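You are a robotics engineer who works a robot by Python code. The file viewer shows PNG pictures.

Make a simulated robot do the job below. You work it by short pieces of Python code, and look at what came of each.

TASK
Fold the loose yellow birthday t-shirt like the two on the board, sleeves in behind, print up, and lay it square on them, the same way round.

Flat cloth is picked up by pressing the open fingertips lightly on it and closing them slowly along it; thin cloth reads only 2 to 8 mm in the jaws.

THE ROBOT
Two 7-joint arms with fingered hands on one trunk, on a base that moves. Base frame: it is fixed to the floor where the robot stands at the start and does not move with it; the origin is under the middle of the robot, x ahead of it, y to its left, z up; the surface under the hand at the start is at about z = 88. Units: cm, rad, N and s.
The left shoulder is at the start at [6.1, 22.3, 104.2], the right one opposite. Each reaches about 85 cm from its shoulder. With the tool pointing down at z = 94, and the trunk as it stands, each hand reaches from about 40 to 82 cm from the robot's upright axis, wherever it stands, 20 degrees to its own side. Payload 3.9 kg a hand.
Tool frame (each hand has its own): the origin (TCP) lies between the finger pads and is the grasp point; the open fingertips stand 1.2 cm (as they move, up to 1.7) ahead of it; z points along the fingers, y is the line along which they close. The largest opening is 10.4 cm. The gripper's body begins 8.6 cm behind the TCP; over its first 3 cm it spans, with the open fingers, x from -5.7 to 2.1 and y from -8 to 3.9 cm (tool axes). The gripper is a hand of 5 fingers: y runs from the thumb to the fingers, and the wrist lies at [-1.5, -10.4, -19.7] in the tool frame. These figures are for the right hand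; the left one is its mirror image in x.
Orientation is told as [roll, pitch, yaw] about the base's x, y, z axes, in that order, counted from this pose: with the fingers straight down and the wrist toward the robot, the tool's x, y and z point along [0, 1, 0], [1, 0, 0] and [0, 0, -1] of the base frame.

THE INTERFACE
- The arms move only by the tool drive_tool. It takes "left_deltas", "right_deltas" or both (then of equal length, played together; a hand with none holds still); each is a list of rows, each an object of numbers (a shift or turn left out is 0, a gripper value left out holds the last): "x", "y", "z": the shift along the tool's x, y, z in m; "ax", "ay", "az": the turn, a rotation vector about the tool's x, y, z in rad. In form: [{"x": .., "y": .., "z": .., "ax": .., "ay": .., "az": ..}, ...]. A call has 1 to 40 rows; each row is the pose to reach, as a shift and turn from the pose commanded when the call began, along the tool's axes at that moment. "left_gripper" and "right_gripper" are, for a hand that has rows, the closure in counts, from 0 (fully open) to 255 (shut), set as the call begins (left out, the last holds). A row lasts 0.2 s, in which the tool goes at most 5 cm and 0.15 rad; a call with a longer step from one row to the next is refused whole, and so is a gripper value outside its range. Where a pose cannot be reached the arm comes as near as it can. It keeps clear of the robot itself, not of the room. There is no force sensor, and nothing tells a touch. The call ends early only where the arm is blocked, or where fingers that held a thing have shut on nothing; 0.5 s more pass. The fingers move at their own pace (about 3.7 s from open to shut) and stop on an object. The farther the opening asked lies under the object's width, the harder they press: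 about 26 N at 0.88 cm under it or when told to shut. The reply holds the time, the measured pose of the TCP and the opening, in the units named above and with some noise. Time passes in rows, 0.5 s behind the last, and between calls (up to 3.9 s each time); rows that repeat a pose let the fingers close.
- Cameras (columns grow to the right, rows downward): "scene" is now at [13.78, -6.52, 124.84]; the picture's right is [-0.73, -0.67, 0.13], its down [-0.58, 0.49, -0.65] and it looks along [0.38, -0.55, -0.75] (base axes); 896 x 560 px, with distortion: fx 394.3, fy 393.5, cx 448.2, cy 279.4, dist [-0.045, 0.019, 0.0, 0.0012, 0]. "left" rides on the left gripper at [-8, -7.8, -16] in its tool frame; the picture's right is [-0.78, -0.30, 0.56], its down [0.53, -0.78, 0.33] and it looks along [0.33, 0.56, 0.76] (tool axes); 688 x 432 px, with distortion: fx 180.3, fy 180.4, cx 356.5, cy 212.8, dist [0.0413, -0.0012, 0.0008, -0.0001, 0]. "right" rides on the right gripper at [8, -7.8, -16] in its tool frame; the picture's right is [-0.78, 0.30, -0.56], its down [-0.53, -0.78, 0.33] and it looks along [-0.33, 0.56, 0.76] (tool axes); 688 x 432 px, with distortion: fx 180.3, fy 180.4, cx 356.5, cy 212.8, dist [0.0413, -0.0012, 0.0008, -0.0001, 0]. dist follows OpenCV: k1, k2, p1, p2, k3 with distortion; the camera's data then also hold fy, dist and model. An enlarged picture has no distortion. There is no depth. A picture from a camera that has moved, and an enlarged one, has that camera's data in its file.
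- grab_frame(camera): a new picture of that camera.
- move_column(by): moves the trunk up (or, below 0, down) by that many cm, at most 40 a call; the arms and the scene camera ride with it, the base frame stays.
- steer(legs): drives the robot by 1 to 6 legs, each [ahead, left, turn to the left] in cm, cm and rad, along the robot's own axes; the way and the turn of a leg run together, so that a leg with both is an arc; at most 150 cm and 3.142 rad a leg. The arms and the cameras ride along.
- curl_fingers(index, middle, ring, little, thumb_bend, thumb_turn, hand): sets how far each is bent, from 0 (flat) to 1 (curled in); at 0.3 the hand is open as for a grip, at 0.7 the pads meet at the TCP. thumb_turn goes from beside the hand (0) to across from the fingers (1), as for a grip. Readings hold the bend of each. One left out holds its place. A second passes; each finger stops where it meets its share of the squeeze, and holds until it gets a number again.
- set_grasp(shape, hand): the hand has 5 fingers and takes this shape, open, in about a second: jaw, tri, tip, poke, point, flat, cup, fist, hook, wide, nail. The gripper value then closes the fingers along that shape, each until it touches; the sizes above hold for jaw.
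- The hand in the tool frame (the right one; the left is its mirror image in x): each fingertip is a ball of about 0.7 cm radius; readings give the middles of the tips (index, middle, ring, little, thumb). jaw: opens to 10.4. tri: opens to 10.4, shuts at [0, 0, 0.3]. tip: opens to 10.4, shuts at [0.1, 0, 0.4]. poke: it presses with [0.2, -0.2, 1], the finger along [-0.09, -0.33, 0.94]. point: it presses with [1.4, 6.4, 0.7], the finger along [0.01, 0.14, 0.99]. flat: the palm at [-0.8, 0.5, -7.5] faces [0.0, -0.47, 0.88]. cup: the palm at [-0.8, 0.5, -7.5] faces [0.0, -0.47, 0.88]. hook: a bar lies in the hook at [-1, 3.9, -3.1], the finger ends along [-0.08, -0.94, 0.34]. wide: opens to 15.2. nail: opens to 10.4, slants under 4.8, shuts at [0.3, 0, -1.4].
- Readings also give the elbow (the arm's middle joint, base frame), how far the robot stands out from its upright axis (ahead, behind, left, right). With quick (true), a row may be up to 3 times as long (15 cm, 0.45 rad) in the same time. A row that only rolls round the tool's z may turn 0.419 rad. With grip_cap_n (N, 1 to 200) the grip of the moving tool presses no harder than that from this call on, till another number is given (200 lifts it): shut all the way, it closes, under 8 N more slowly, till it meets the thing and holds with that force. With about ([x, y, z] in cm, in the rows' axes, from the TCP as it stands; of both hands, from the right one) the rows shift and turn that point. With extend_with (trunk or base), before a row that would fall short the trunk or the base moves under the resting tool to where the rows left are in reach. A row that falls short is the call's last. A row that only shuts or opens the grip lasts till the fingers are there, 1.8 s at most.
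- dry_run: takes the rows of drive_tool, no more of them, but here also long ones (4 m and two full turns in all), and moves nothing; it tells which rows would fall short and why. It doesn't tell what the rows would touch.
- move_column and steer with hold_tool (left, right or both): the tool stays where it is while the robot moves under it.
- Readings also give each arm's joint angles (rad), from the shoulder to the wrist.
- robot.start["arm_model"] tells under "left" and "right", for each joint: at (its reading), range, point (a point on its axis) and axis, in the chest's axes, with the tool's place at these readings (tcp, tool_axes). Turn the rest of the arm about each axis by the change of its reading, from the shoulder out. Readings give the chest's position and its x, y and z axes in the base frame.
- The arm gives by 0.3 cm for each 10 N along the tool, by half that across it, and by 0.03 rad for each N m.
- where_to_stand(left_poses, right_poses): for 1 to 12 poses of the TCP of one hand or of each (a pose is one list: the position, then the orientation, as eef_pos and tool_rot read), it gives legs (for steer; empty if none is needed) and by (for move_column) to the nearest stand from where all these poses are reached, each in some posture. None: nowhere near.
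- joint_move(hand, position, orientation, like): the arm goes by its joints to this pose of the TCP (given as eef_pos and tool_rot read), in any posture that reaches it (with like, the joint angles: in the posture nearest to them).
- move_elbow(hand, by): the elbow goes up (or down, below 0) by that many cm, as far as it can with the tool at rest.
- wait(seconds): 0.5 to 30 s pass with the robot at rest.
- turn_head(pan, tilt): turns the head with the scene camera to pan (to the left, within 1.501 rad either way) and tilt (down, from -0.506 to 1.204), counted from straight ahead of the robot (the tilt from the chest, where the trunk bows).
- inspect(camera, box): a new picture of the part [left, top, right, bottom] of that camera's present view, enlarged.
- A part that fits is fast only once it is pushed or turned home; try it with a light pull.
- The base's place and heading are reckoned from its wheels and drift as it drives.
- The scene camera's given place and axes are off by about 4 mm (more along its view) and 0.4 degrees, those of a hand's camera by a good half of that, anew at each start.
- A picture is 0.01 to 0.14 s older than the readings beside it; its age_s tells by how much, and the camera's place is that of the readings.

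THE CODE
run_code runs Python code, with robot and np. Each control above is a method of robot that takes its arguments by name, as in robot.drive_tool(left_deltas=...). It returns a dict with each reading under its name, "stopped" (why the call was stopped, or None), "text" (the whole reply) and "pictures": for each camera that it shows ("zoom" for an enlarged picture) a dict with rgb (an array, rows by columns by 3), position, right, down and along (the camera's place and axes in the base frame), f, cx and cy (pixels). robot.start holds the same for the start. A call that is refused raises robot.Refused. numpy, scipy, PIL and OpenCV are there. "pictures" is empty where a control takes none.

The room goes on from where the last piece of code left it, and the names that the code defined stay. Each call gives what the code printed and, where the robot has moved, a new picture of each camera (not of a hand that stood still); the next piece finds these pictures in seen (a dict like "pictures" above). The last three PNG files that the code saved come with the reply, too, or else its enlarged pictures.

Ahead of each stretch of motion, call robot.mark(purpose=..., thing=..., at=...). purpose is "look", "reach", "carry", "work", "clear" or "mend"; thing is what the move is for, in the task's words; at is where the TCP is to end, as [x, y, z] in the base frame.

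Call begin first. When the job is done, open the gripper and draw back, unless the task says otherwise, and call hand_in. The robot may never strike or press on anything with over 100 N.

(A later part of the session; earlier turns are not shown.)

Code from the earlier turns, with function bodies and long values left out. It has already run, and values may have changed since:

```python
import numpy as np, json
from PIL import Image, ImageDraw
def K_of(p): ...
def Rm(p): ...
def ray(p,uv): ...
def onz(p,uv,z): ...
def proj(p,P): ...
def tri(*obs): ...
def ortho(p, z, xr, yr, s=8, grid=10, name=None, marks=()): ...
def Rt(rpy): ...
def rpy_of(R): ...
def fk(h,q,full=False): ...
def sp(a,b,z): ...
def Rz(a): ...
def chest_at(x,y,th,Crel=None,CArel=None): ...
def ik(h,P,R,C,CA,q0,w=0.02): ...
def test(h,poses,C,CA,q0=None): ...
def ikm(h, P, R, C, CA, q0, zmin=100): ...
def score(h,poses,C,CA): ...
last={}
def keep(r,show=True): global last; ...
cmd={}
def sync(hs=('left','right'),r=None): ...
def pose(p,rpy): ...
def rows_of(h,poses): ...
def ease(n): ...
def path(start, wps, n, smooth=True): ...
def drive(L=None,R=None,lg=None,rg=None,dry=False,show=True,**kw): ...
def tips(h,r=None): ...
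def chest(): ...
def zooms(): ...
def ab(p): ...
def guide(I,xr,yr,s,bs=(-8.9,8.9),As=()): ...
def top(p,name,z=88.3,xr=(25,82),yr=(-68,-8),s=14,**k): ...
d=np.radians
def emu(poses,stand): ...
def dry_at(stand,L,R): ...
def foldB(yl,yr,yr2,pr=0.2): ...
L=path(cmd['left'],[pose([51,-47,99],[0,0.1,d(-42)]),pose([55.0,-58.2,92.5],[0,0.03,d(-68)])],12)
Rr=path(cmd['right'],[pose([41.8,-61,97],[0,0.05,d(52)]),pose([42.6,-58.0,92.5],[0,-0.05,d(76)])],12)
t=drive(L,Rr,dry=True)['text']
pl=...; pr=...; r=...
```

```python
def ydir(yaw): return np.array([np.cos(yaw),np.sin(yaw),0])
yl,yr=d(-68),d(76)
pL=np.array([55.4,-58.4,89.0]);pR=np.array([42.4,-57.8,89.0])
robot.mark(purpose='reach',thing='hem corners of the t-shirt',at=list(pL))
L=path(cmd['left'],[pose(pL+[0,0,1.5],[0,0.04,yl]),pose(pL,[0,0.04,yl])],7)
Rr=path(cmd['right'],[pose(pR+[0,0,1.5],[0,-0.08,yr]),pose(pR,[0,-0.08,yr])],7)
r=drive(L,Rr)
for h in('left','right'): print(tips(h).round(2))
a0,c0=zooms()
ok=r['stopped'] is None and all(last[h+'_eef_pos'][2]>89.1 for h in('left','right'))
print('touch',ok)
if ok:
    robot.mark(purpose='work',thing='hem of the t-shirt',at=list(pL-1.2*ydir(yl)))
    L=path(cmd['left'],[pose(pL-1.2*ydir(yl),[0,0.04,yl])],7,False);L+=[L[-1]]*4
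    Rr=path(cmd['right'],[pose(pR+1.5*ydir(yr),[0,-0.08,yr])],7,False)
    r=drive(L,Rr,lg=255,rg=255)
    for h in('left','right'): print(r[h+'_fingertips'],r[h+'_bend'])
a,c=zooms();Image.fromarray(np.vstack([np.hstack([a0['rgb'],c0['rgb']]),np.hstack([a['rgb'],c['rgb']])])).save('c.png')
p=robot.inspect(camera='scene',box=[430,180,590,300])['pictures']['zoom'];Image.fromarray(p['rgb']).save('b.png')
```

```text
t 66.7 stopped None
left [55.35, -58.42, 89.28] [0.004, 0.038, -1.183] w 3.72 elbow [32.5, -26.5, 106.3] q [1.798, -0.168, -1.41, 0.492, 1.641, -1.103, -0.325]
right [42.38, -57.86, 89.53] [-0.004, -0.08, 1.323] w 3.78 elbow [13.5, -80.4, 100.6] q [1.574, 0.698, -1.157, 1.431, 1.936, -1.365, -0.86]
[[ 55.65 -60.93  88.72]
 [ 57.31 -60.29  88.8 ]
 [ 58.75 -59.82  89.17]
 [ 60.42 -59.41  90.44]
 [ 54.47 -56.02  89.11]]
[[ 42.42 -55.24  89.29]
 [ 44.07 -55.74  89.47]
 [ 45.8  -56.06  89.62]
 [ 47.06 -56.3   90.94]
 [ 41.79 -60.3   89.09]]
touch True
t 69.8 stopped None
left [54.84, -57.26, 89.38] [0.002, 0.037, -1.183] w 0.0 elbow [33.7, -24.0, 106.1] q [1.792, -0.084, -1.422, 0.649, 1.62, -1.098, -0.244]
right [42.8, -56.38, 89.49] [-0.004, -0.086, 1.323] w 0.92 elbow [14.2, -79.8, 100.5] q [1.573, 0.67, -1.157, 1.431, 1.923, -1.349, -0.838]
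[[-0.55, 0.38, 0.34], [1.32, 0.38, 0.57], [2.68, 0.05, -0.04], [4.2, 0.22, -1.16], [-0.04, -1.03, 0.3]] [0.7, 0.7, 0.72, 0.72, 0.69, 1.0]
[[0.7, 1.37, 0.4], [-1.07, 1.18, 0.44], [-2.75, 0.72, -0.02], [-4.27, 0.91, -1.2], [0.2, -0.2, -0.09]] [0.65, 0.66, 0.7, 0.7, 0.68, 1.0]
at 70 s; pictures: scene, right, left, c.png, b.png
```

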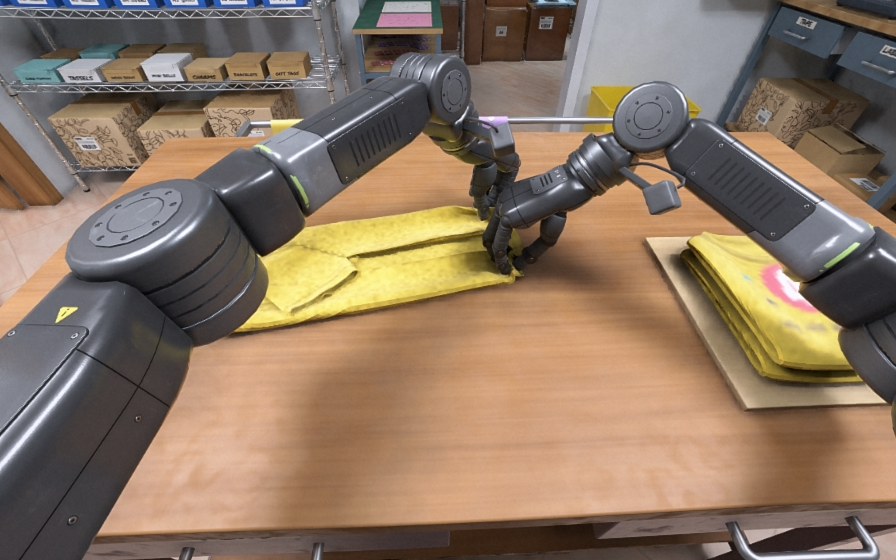

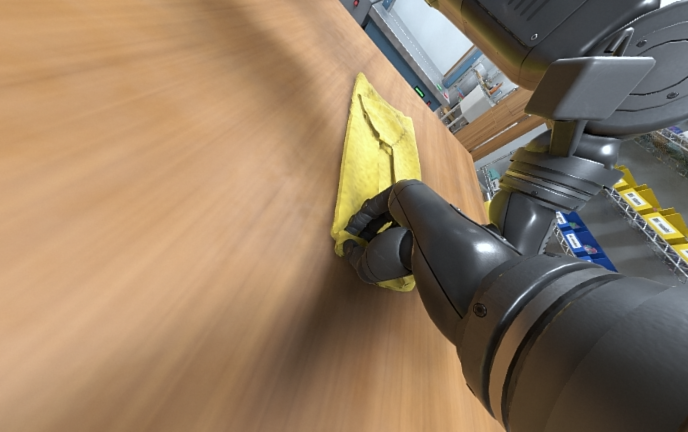

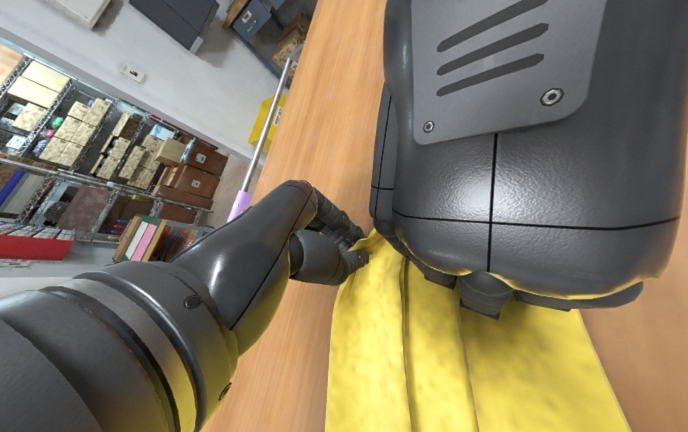

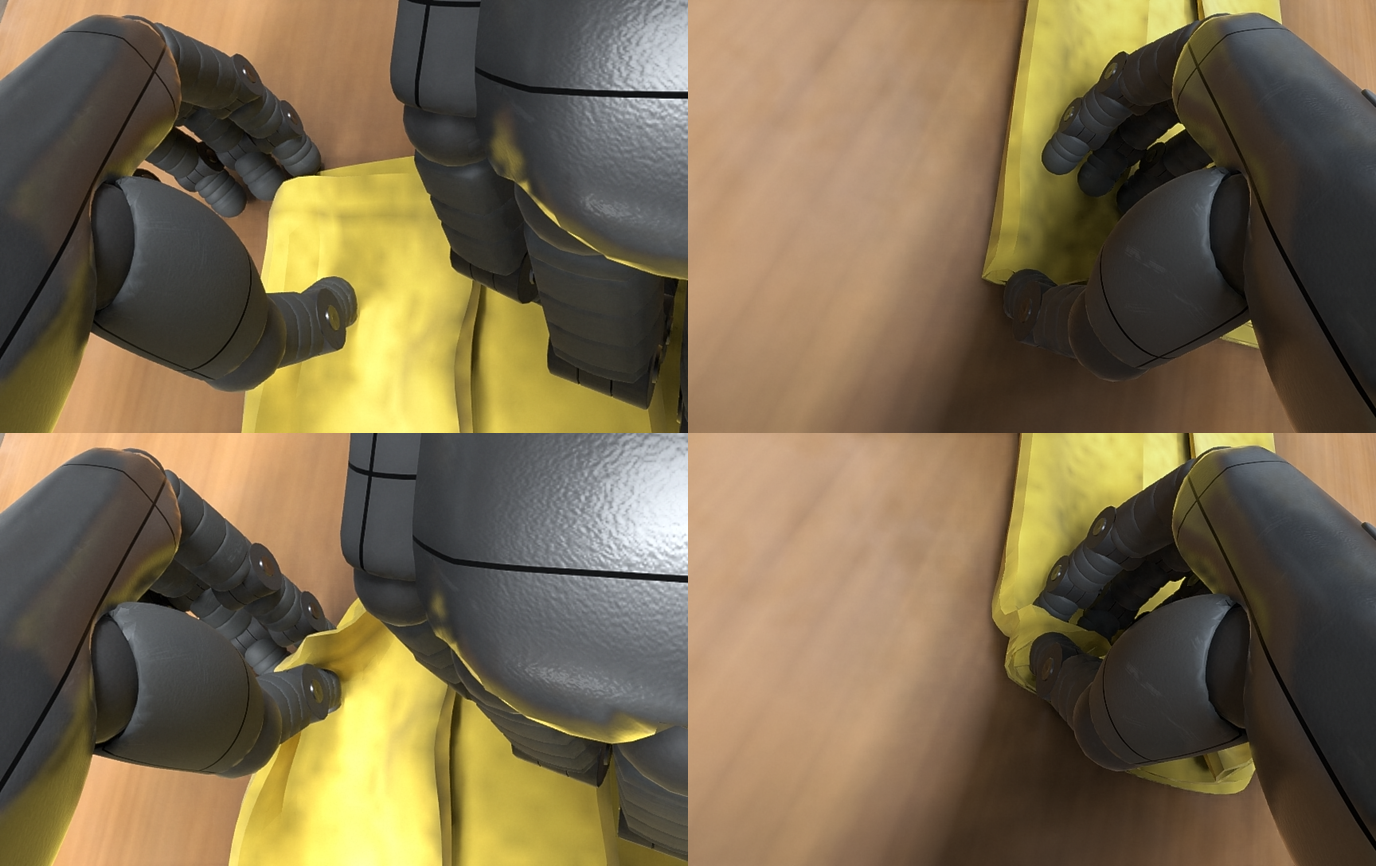

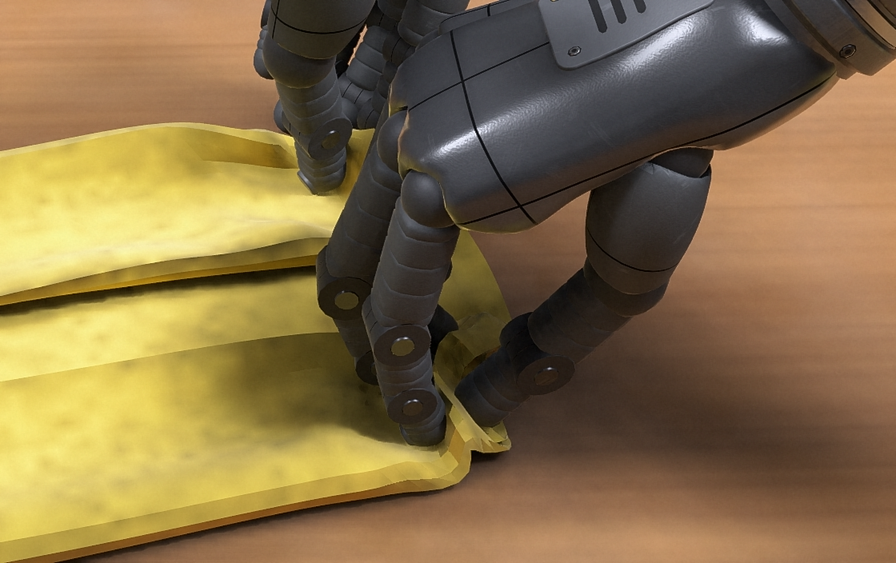

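```python
robot.mark(purpose='work',thing='hem of the t-shirt',at=[55.4,-46,101.5])
L=path(cmd['left'],[pose([54.9,-56.3,92.5],[0,0.0,d(-69)]),pose([55.1,-52,98],[0,-0.05,d(-73)]),pose([55.4,-46,101.8],[0,-0.1,d(-78)])],12)
Rr=path(cmd['right'],[pose([42.7,-55.4,92.5],[0,-0.03,d(76)]),pose([42.8,-51.1,98],[0,0.03,d(75)]),pose([43.0,-45.2,101.8],[0,0.1,d(74)])],12)
r=drive(L,Rr)
a,c=zooms();Image.fromarray(np.hstack([a['rgb'],c['rgb']])).save('c.png')
p=robot.inspect(camera='scene',box=[200,130,560,360])['pictures']['zoom'];Image.fromarray(p['rgb']).save('b.png')
```

```text
t 73.5 stopped None
left [55.45, -45.98, 101.83] [0.0, -0.096, -1.361] w 0.0 elbow [35.6, -12.0, 110.1] q [1.915, 0.288, -1.285, 0.974, 1.813, -1.25, -0.419]
right [43.0, -45.18, 101.8] [0.002, 0.096, 1.295] w 0.32 elbow [20.7, -71.5, 110.2] q [1.918, 0.346, -1.232, 1.316, 1.895, -1.506, -0.471]
at 73 s; pictures: scene, right, left, c.png, b.png
```

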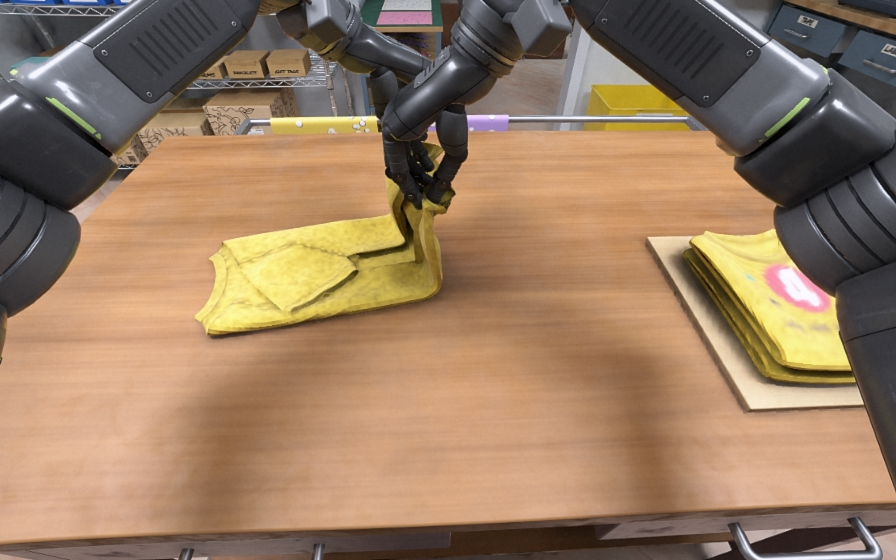

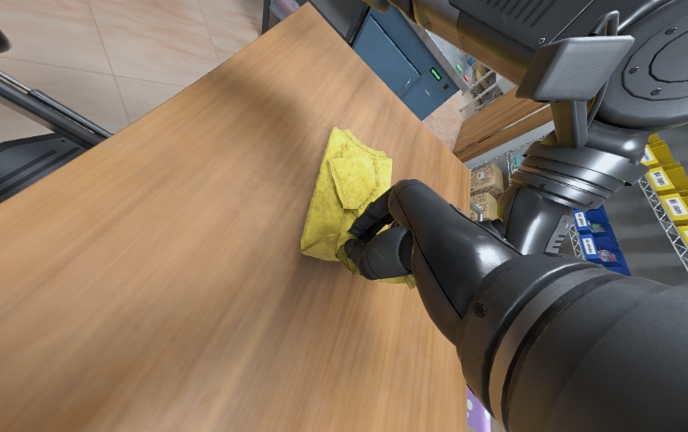

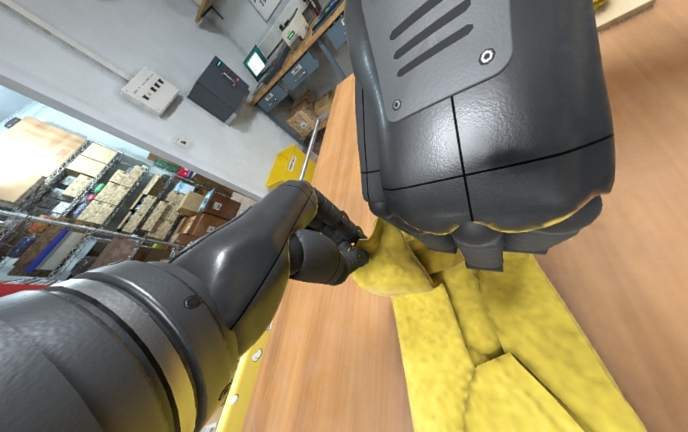

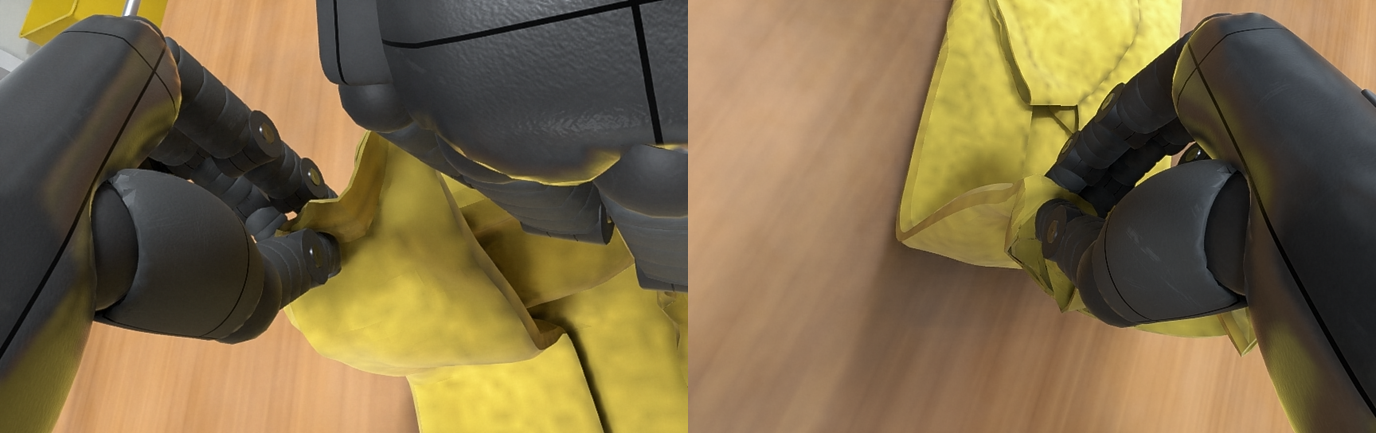

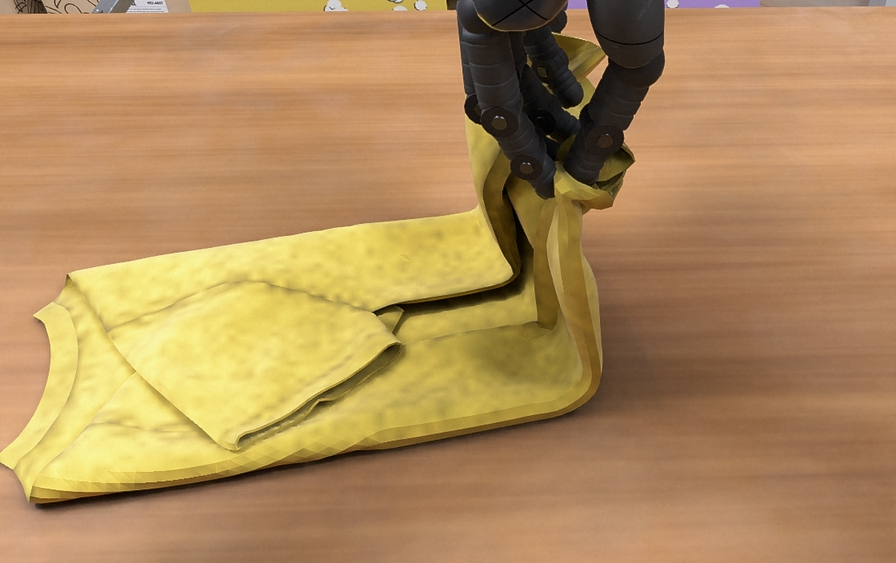

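```python
robot.mark(purpose='work',thing='hem of the t-shirt',at=[56.4,-22.3,93.3])
L=path(cmd['left'],[pose([55.7,-38.5,103.5],[0,-0.15,d(-84)]),pose([56.1,-29,100.5],[0,-0.25,d(-92)]),pose([56.4,-22.3,93.5],[0,-0.35,d(-97)])],16)
Rr=path(cmd['right'],[pose([43.4,-37.7,103.5],[0,0.15,d(73)]),pose([43.9,-28.3,100.5],[0,0.2,d(71)]),pose([44.2,-21.8,93.5],[0,0.2,d(68)])],16)
t=drive(L,Rr,dry=True)['text']
if t.startswith('every'):
    r=drive(L,Rr)
    a,c=zooms();Image.fromarray(np.hstack([a['rgb'],c['rgb']])).save('c.png')
    p=robot.inspect(camera='scene',box=[160,160,460,360])['pictures']['zoom'];Image.fromarray(p['rgb']).save('b.png')
    top(p,'a.png',z=88.8,xr=(35,68),yr=(-48,-8),s=20)
```

```text
every row is in reach
left fingertips at the last pose, as now bent (base frame): [[55.8, -22.8, 93.2], [57.7, -22.9, 93.2], [59.1, -22.6, 93.5], [60.6, -22.6, 94.7], [56.5, -21.5, 92.9]]
right fingertips at the last pose, as now bent (base frame): [[44.5, -20.5, 92.8], [45.5, -21.5, 93.1], [46.8, -22.5, 93.5], [48.5, -22.7, 94.6], [44.2, -21.8, 93.6]]
t 77.9 stopped None
left [56.46, -22.29, 93.55] [-0.003, -0.347, -1.688] w 0.0 elbow [32.1, 3.6, 100.8] q [1.569, 0.777, -1.018, 1.033, 2.166, -1.499, -1.169]
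right [44.24, -21.78, 93.57] [-0.003, 0.195, 1.19] w 0.32 elbow [24.8, -52.5, 111.4] q [1.977, -0.251, -1.527, 0.962, 1.847, -1.239, -0.209]
at 78 s; pictures: scene, right, left, c.png, b.png, a.png
```

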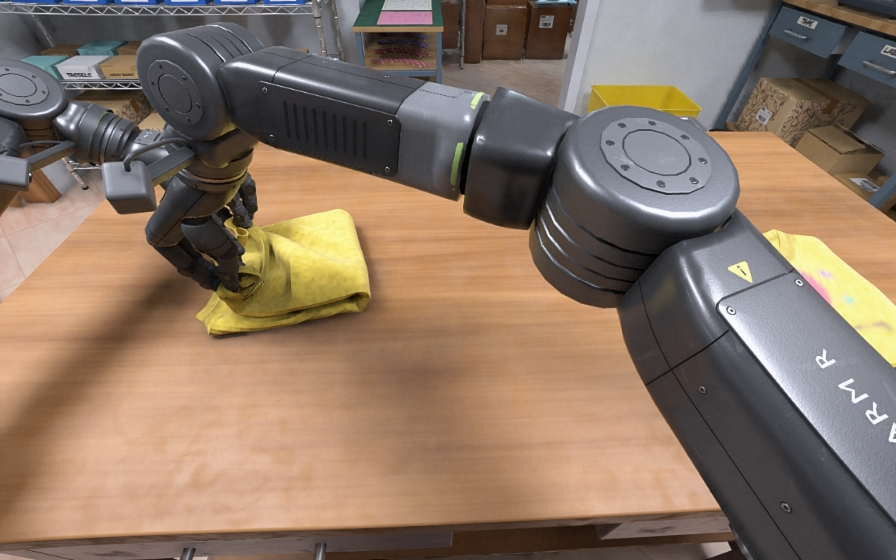

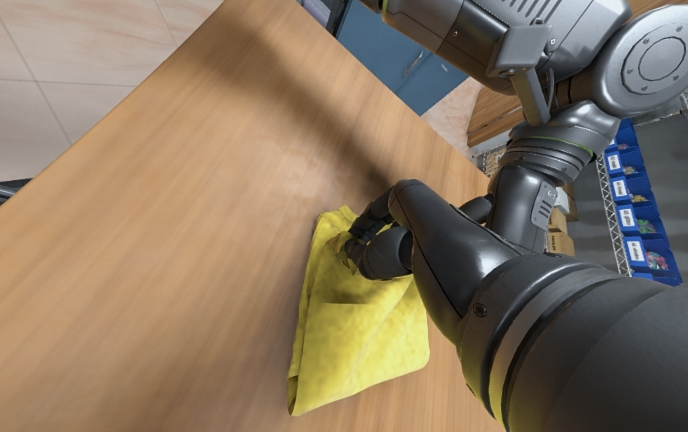

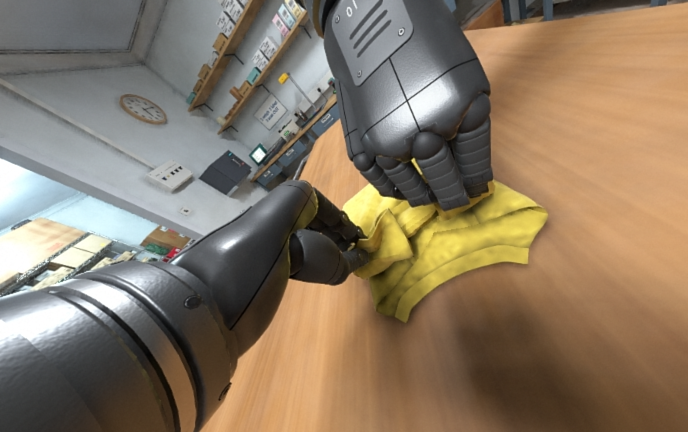

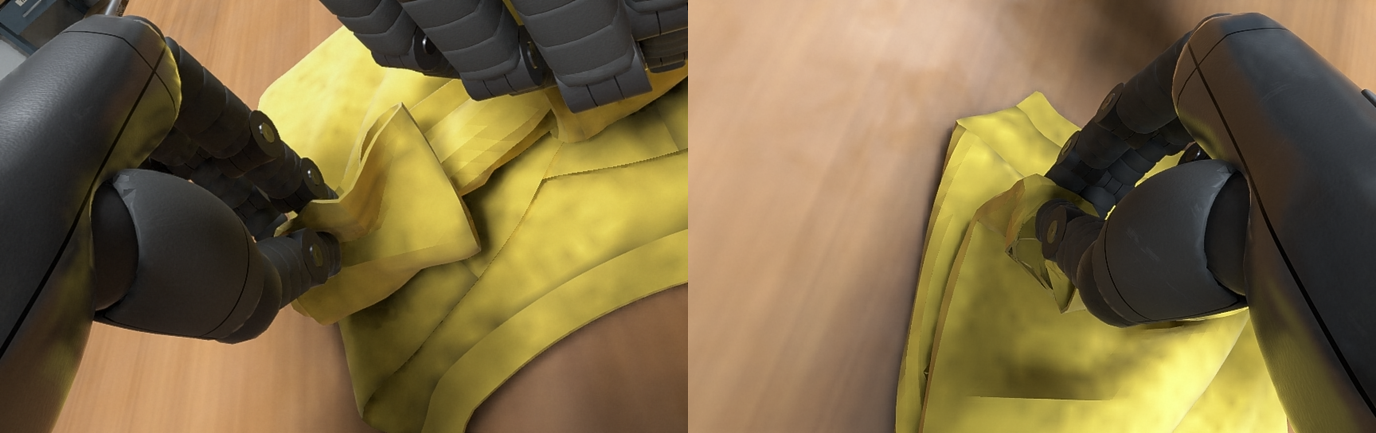

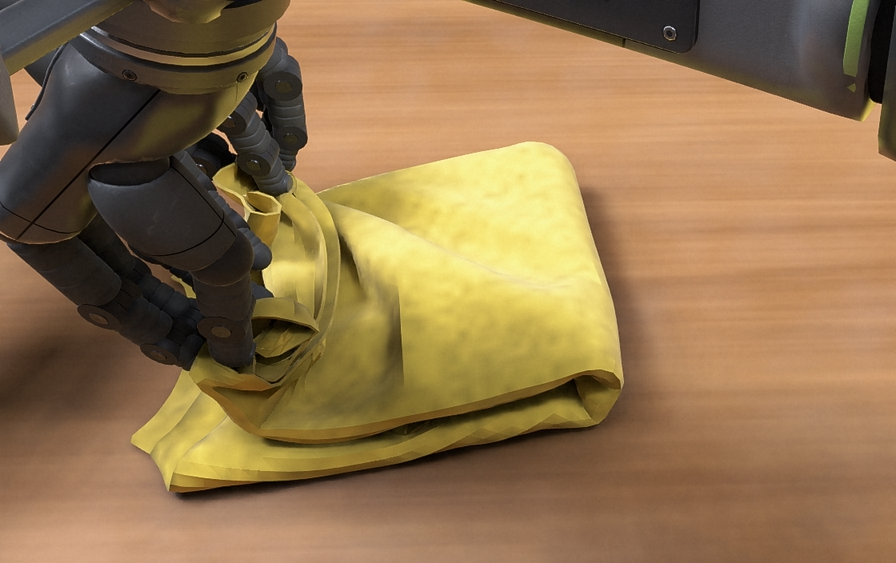

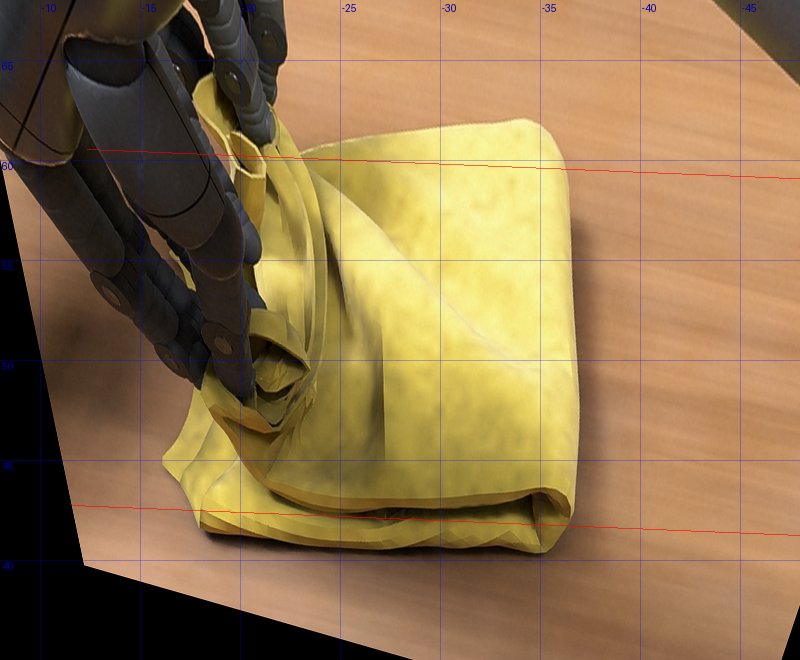

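```python
robot.mark(purpose='mend',thing='half fold of the t-shirt',at=[56.3,-24.9,92.2])
L=path(cmd['left'],[pose([56.3,-25.5,96.5],[0,-0.32,d(-96)]),pose([56.1,-30.5,98.5],[0,-0.3,d(-95)])],8)
Rr=path(cmd['right'],[pose([43.9,-25,96.5],[0,0.22,d(69)]),pose([43.6,-30,98.5],[0,0.25,d(72)])],8)
r=drive(L,Rr)
p=robot.inspect(camera='scene',box=[160,160,460,360])['pictures']['zoom'];Image.fromarray(p['rgb']).save('b.png')
top(p,'a.png',z=88.8,xr=(35,68),yr=(-48,-8),s=20)
```

```text
t 79.9 stopped None
left [56.13, -30.47, 98.55] [0.005, -0.302, -1.663] w 0.0 elbow [34.1, -0.7, 103.8] q [1.695, 0.637, -1.068, 1.061, 2.086, -1.422, -0.969]
right [43.58, -29.99, 98.53] [-0.002, 0.251, 1.253] w 0.32 elbow [24.1, -58.2, 113.8] q [2.04, -0.073, -1.47, 1.07, 1.908, -1.398, -0.307]
at 80 s; pictures: scene, right, left, b.png, a.png
```

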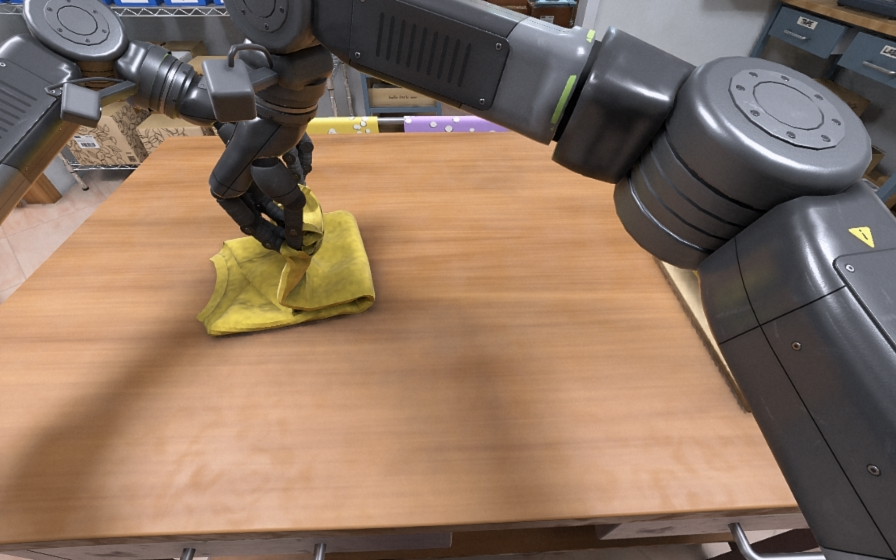

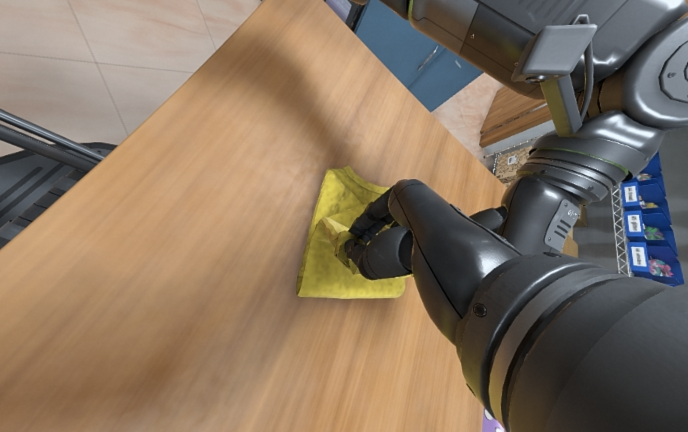

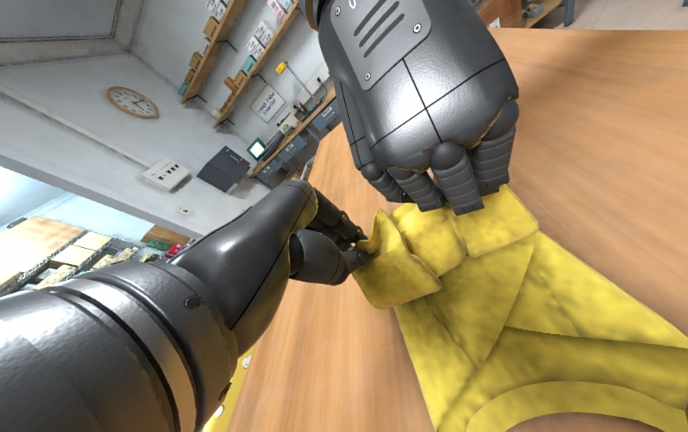

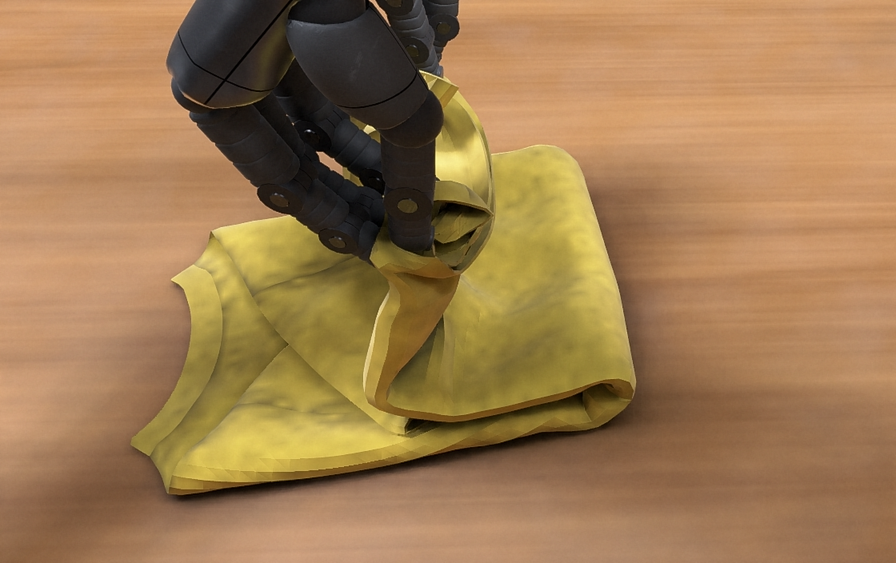

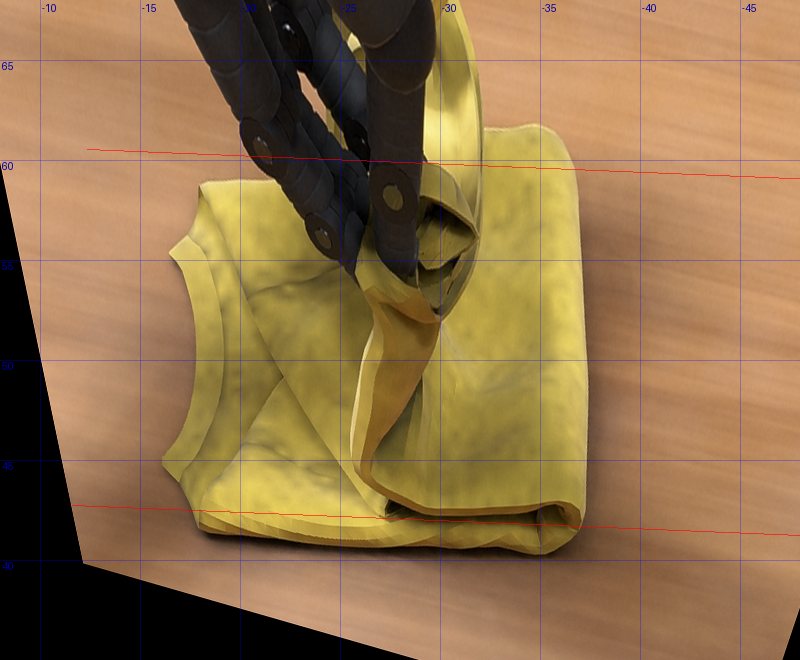

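```python
robot.mark(purpose='mend',thing='half fold of the t-shirt',at=[56.1,-24.5,93.4])
def both(wp):  # (y of mid, z, pitch share)
    Lw=[];Rw=[]
    for y,z,k in wp:
        dx=0.044*(y+22)
        Lw.append(pose([56.2+dx,y-0.25,z],[0,-0.35*k,d(-84-13*k)]));Rw.append(pose([43.8+dx,y+0.25,z],[0,0.12+0.12*k,d(75-6*k)]))
    return Lw,Rw
Lw,Rw=both([(-34,103.5,0.5),(-39.5,106.8,0.2),(-43,105.5,0.1),(-42,102.5,0.15),(-35,101,0.5),(-29,97.3,0.8),(-24.3,93.4,1.0)])
L=path(cmd['left'],Lw,28);Rr=path(cmd['right'],Rw,28)
t=drive(L,Rr,dry=True)['text']
if t.startswith('every'):
    r=drive(L,Rr)
    a,c=zooms();Image.fromarray(np.hstack([a['rgb'],c['rgb']])).save('c.png')
    p=robot.inspect(camera='scene',box=[160,160,460,360])['pictures']['zoom'];Image.fromarray(p['rgb']).save('b.png')
    top(p,'a.png',z=88.8,xr=(35,68),yr=(-48,-8),s=20)
```

```text
every row is in reach
left fingertips at the last pose, as now bent (base frame): [[55.5, -25.0, 93.1], [57.4, -25.1, 93.1], [58.8, -24.9, 93.4], [60.3, -24.8, 94.6], [56.2, -23.8, 92.8]]
right fingertips at the last pose, as now bent (base frame): [[44.0, -22.8, 92.6], [45.0, -23.8, 93.0], [46.4, -24.7, 93.4], [48.0, -24.9, 94.5], [43.7, -24.0, 93.5]]
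t 86.1 stopped None
left [56.13, -24.52, 93.43] [0.0, -0.349, -1.691] w 0.0 elbow [32.4, 3.0, 100.6] q [1.567, 0.756, -1.026, 1.072, 2.157, -1.456, -1.138]
right [43.77, -23.98, 93.42] [-0.005, 0.241, 1.206] w 0.32 elbow [24.8, -53.9, 111.7] q [1.99, -0.209, -1.539, 1.009, 1.857, -1.279, -0.22]
at 86 s; pictures: scene, right, left, c.png, b.png, a.png
```

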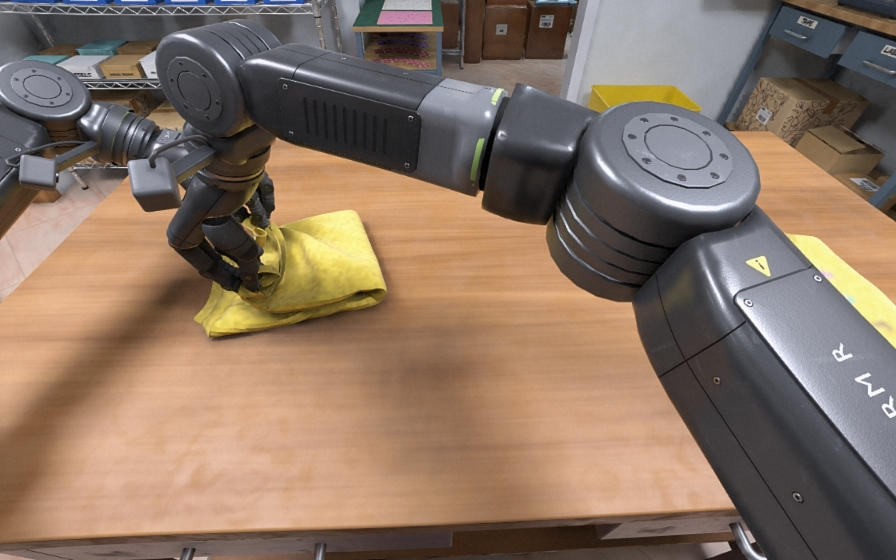

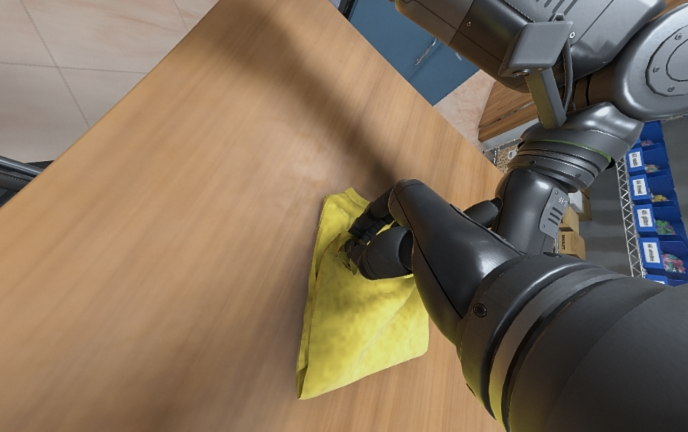

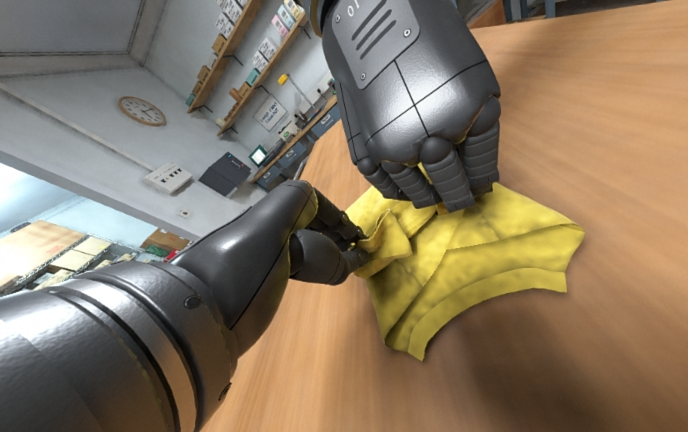

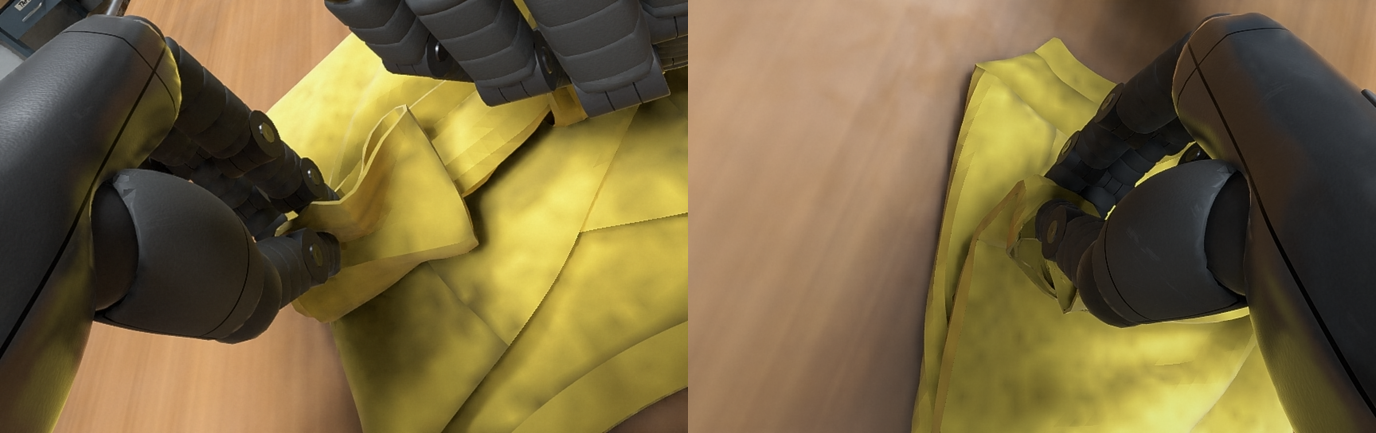

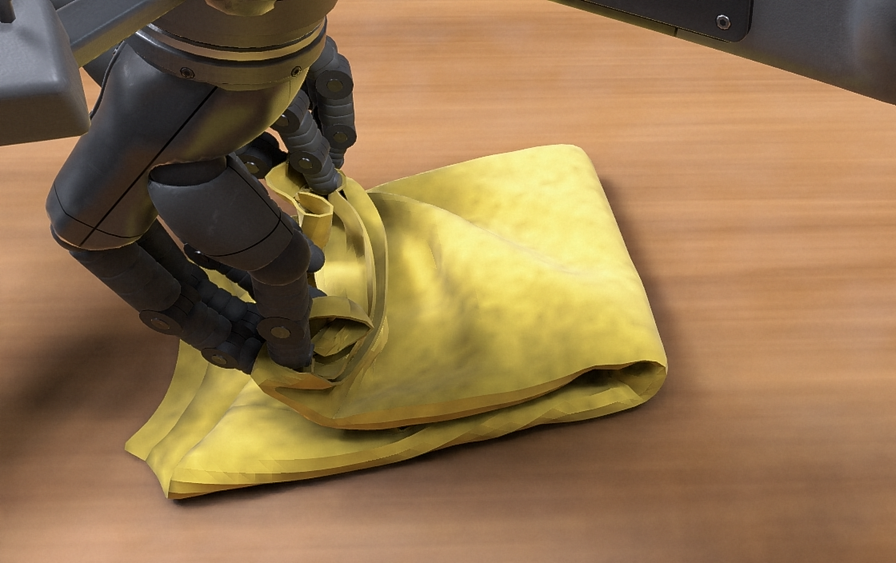

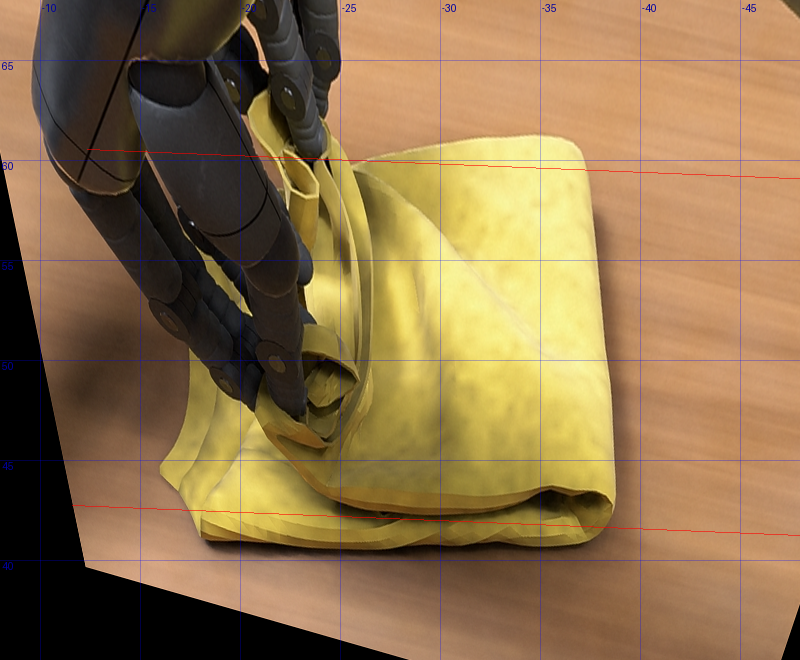

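```python
robot.mark(purpose='work',thing='hem of the t-shirt',at=[56.0,-23.8,92.1])
L=path(cmd['left'],[pose([56.0,-23.7,92.1],[0,-0.45,d(-97)])],6)
Rr=path(cmd['right'],[pose([43.5,-21.6,92.1],[0,0.22,d(69)])],6)
r=drive(L,Rr)
robot.mark(purpose='clear',thing='hem of the t-shirt',at=[56,-21.5,95.5])
L=path(cmd['left'],[pose([56.0,-23.4,92.6],[0,-0.45,d(-97)])],4,False);L+=path(L[-1],[pose([56.0,-22,93.6],[0,-0.35,d(-97)]),pose([55.8,-21.5,95.6],[0,-0.2,d(-95)])],6,False)
Rr=path(cmd['right'],[pose([43.5,-21.4,92.4],[0,0.22,d(69)])],4,False);Rr+=path(Rr[-1],[pose([43.6,-20.5,93.6],[0,0.12,d(69)]),pose([43.6,-20.5,95.6],[0,0.0,d(70)])],6,False)
r=drive(L,Rr,lg=140,rg=140)
a,c=zooms();Image.fromarray(np.hstack([a['rgb'],c['rgb']])).save('c.png')
p=robot.inspect(camera='scene',box=[160,160,460,360])['pictures']['zoom'];Image.fromarray(p['rgb']).save('b.png')
top(p,'a.png',z=88.8,xr=(35,68),yr=(-48,-8),s=20)
```

```text
t 87.9 stopped None
left [56.07, -23.63, 92.12] [-0.002, -0.452, -1.691] w 0.0 elbow [31.6, 4.0, 99.1] q [1.494, 0.787, -0.997, 1.058, 2.248, -1.431, -1.222]
right [43.57, -21.61, 92.11] [0.002, 0.218, 1.208] w 0.32 elbow [24.9, -52.3, 110.7] q [1.958, -0.258, -1.541, 0.977, 1.836, -1.241, -0.208]
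t 90.3 stopped None
left [55.88, -21.43, 95.62] [0.004, -0.199, -1.66] w 4.74 elbow [32.0, 3.9, 103.1] q [1.667, 0.792, -1.077, 1.101, 2.068, -1.529, -1.049]
right [43.66, -20.47, 95.7] [-0.002, -0.002, 1.22] w 4.76 elbow [25.0, -56.2, 110.9] q [1.953, -0.14, -1.471, 1.145, 1.824, -1.075, -0.169]
at 90 s; pictures: scene, right, left, c.png, b.png, a.png
```

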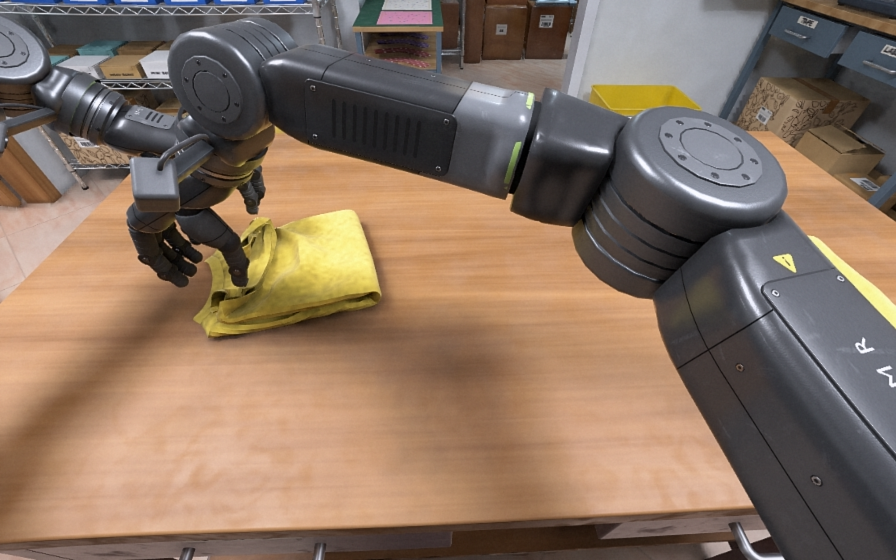

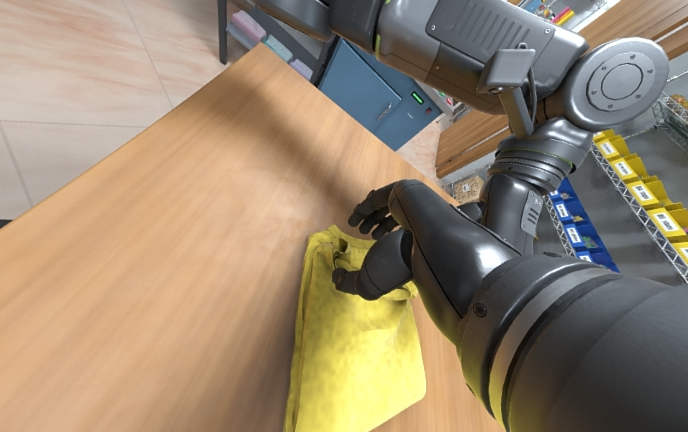

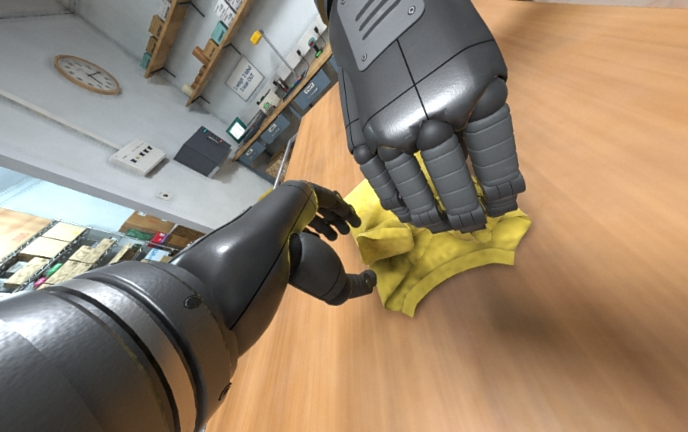

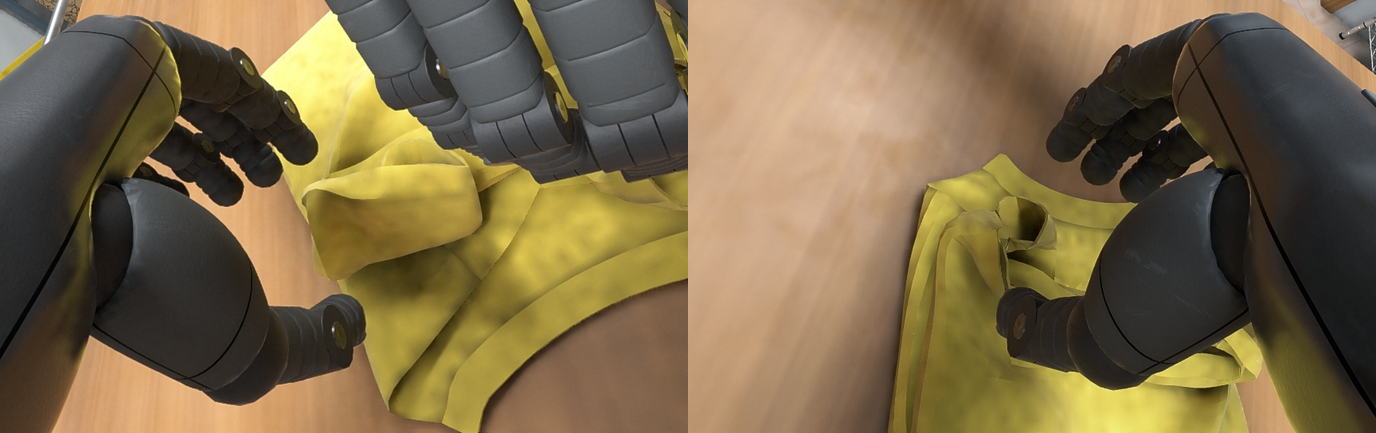

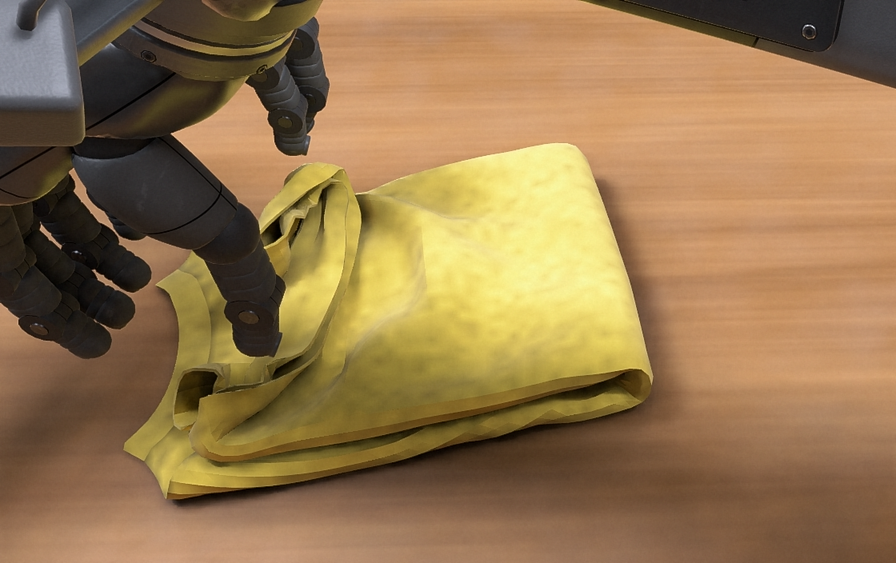

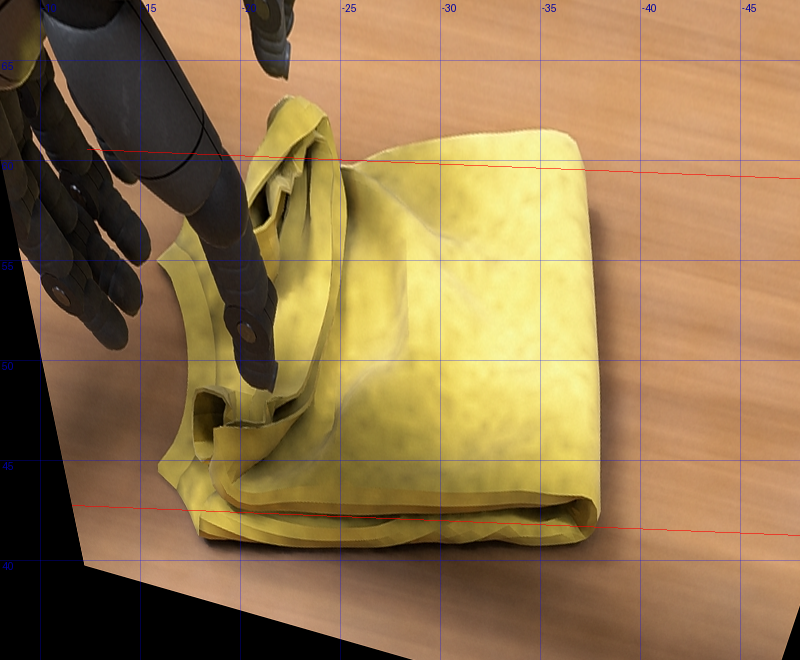

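```python
P3=dict(seen)
zr_=robot.inspect(camera='right',box=[270,210,450,432])['pictures']['zoom']
zl_=robot.inspect(camera='left',box=[330,170,550,330])['pictures']['zoom']
print(zr_['position'],zl_['position'],p['position'])
top(zr_,'a.png',z=88.8,xr=(35,68),yr=(-48,-8),s=20)
top(zl_,'b.png',z=88.8,xr=(35,68),yr=(-48,-8),s=20)
print(tips('left').round(1),tips('right').round(1))
```

```text
[ 33.32 -24.93 111.68] [ 48.75  -9.95 109.57] [  8.88 -36.33 125.24]
[[ 55.  -24.5  95.8]
 [ 56.7 -24.6  95.9]
 [ 58.3 -24.7  96.2]
 [ 59.9 -24.8  97.5]
 [ 56.2 -18.4  94.8]] [[ 44.2 -17.3  95.3]
 [ 45.7 -18.   95.4]
 [ 47.3 -18.5  95.8]
 [ 48.9 -18.9  96.9]
 [ 42.5 -23.5  95.4]]
at 90 s; pictures: a.png, b.png
```

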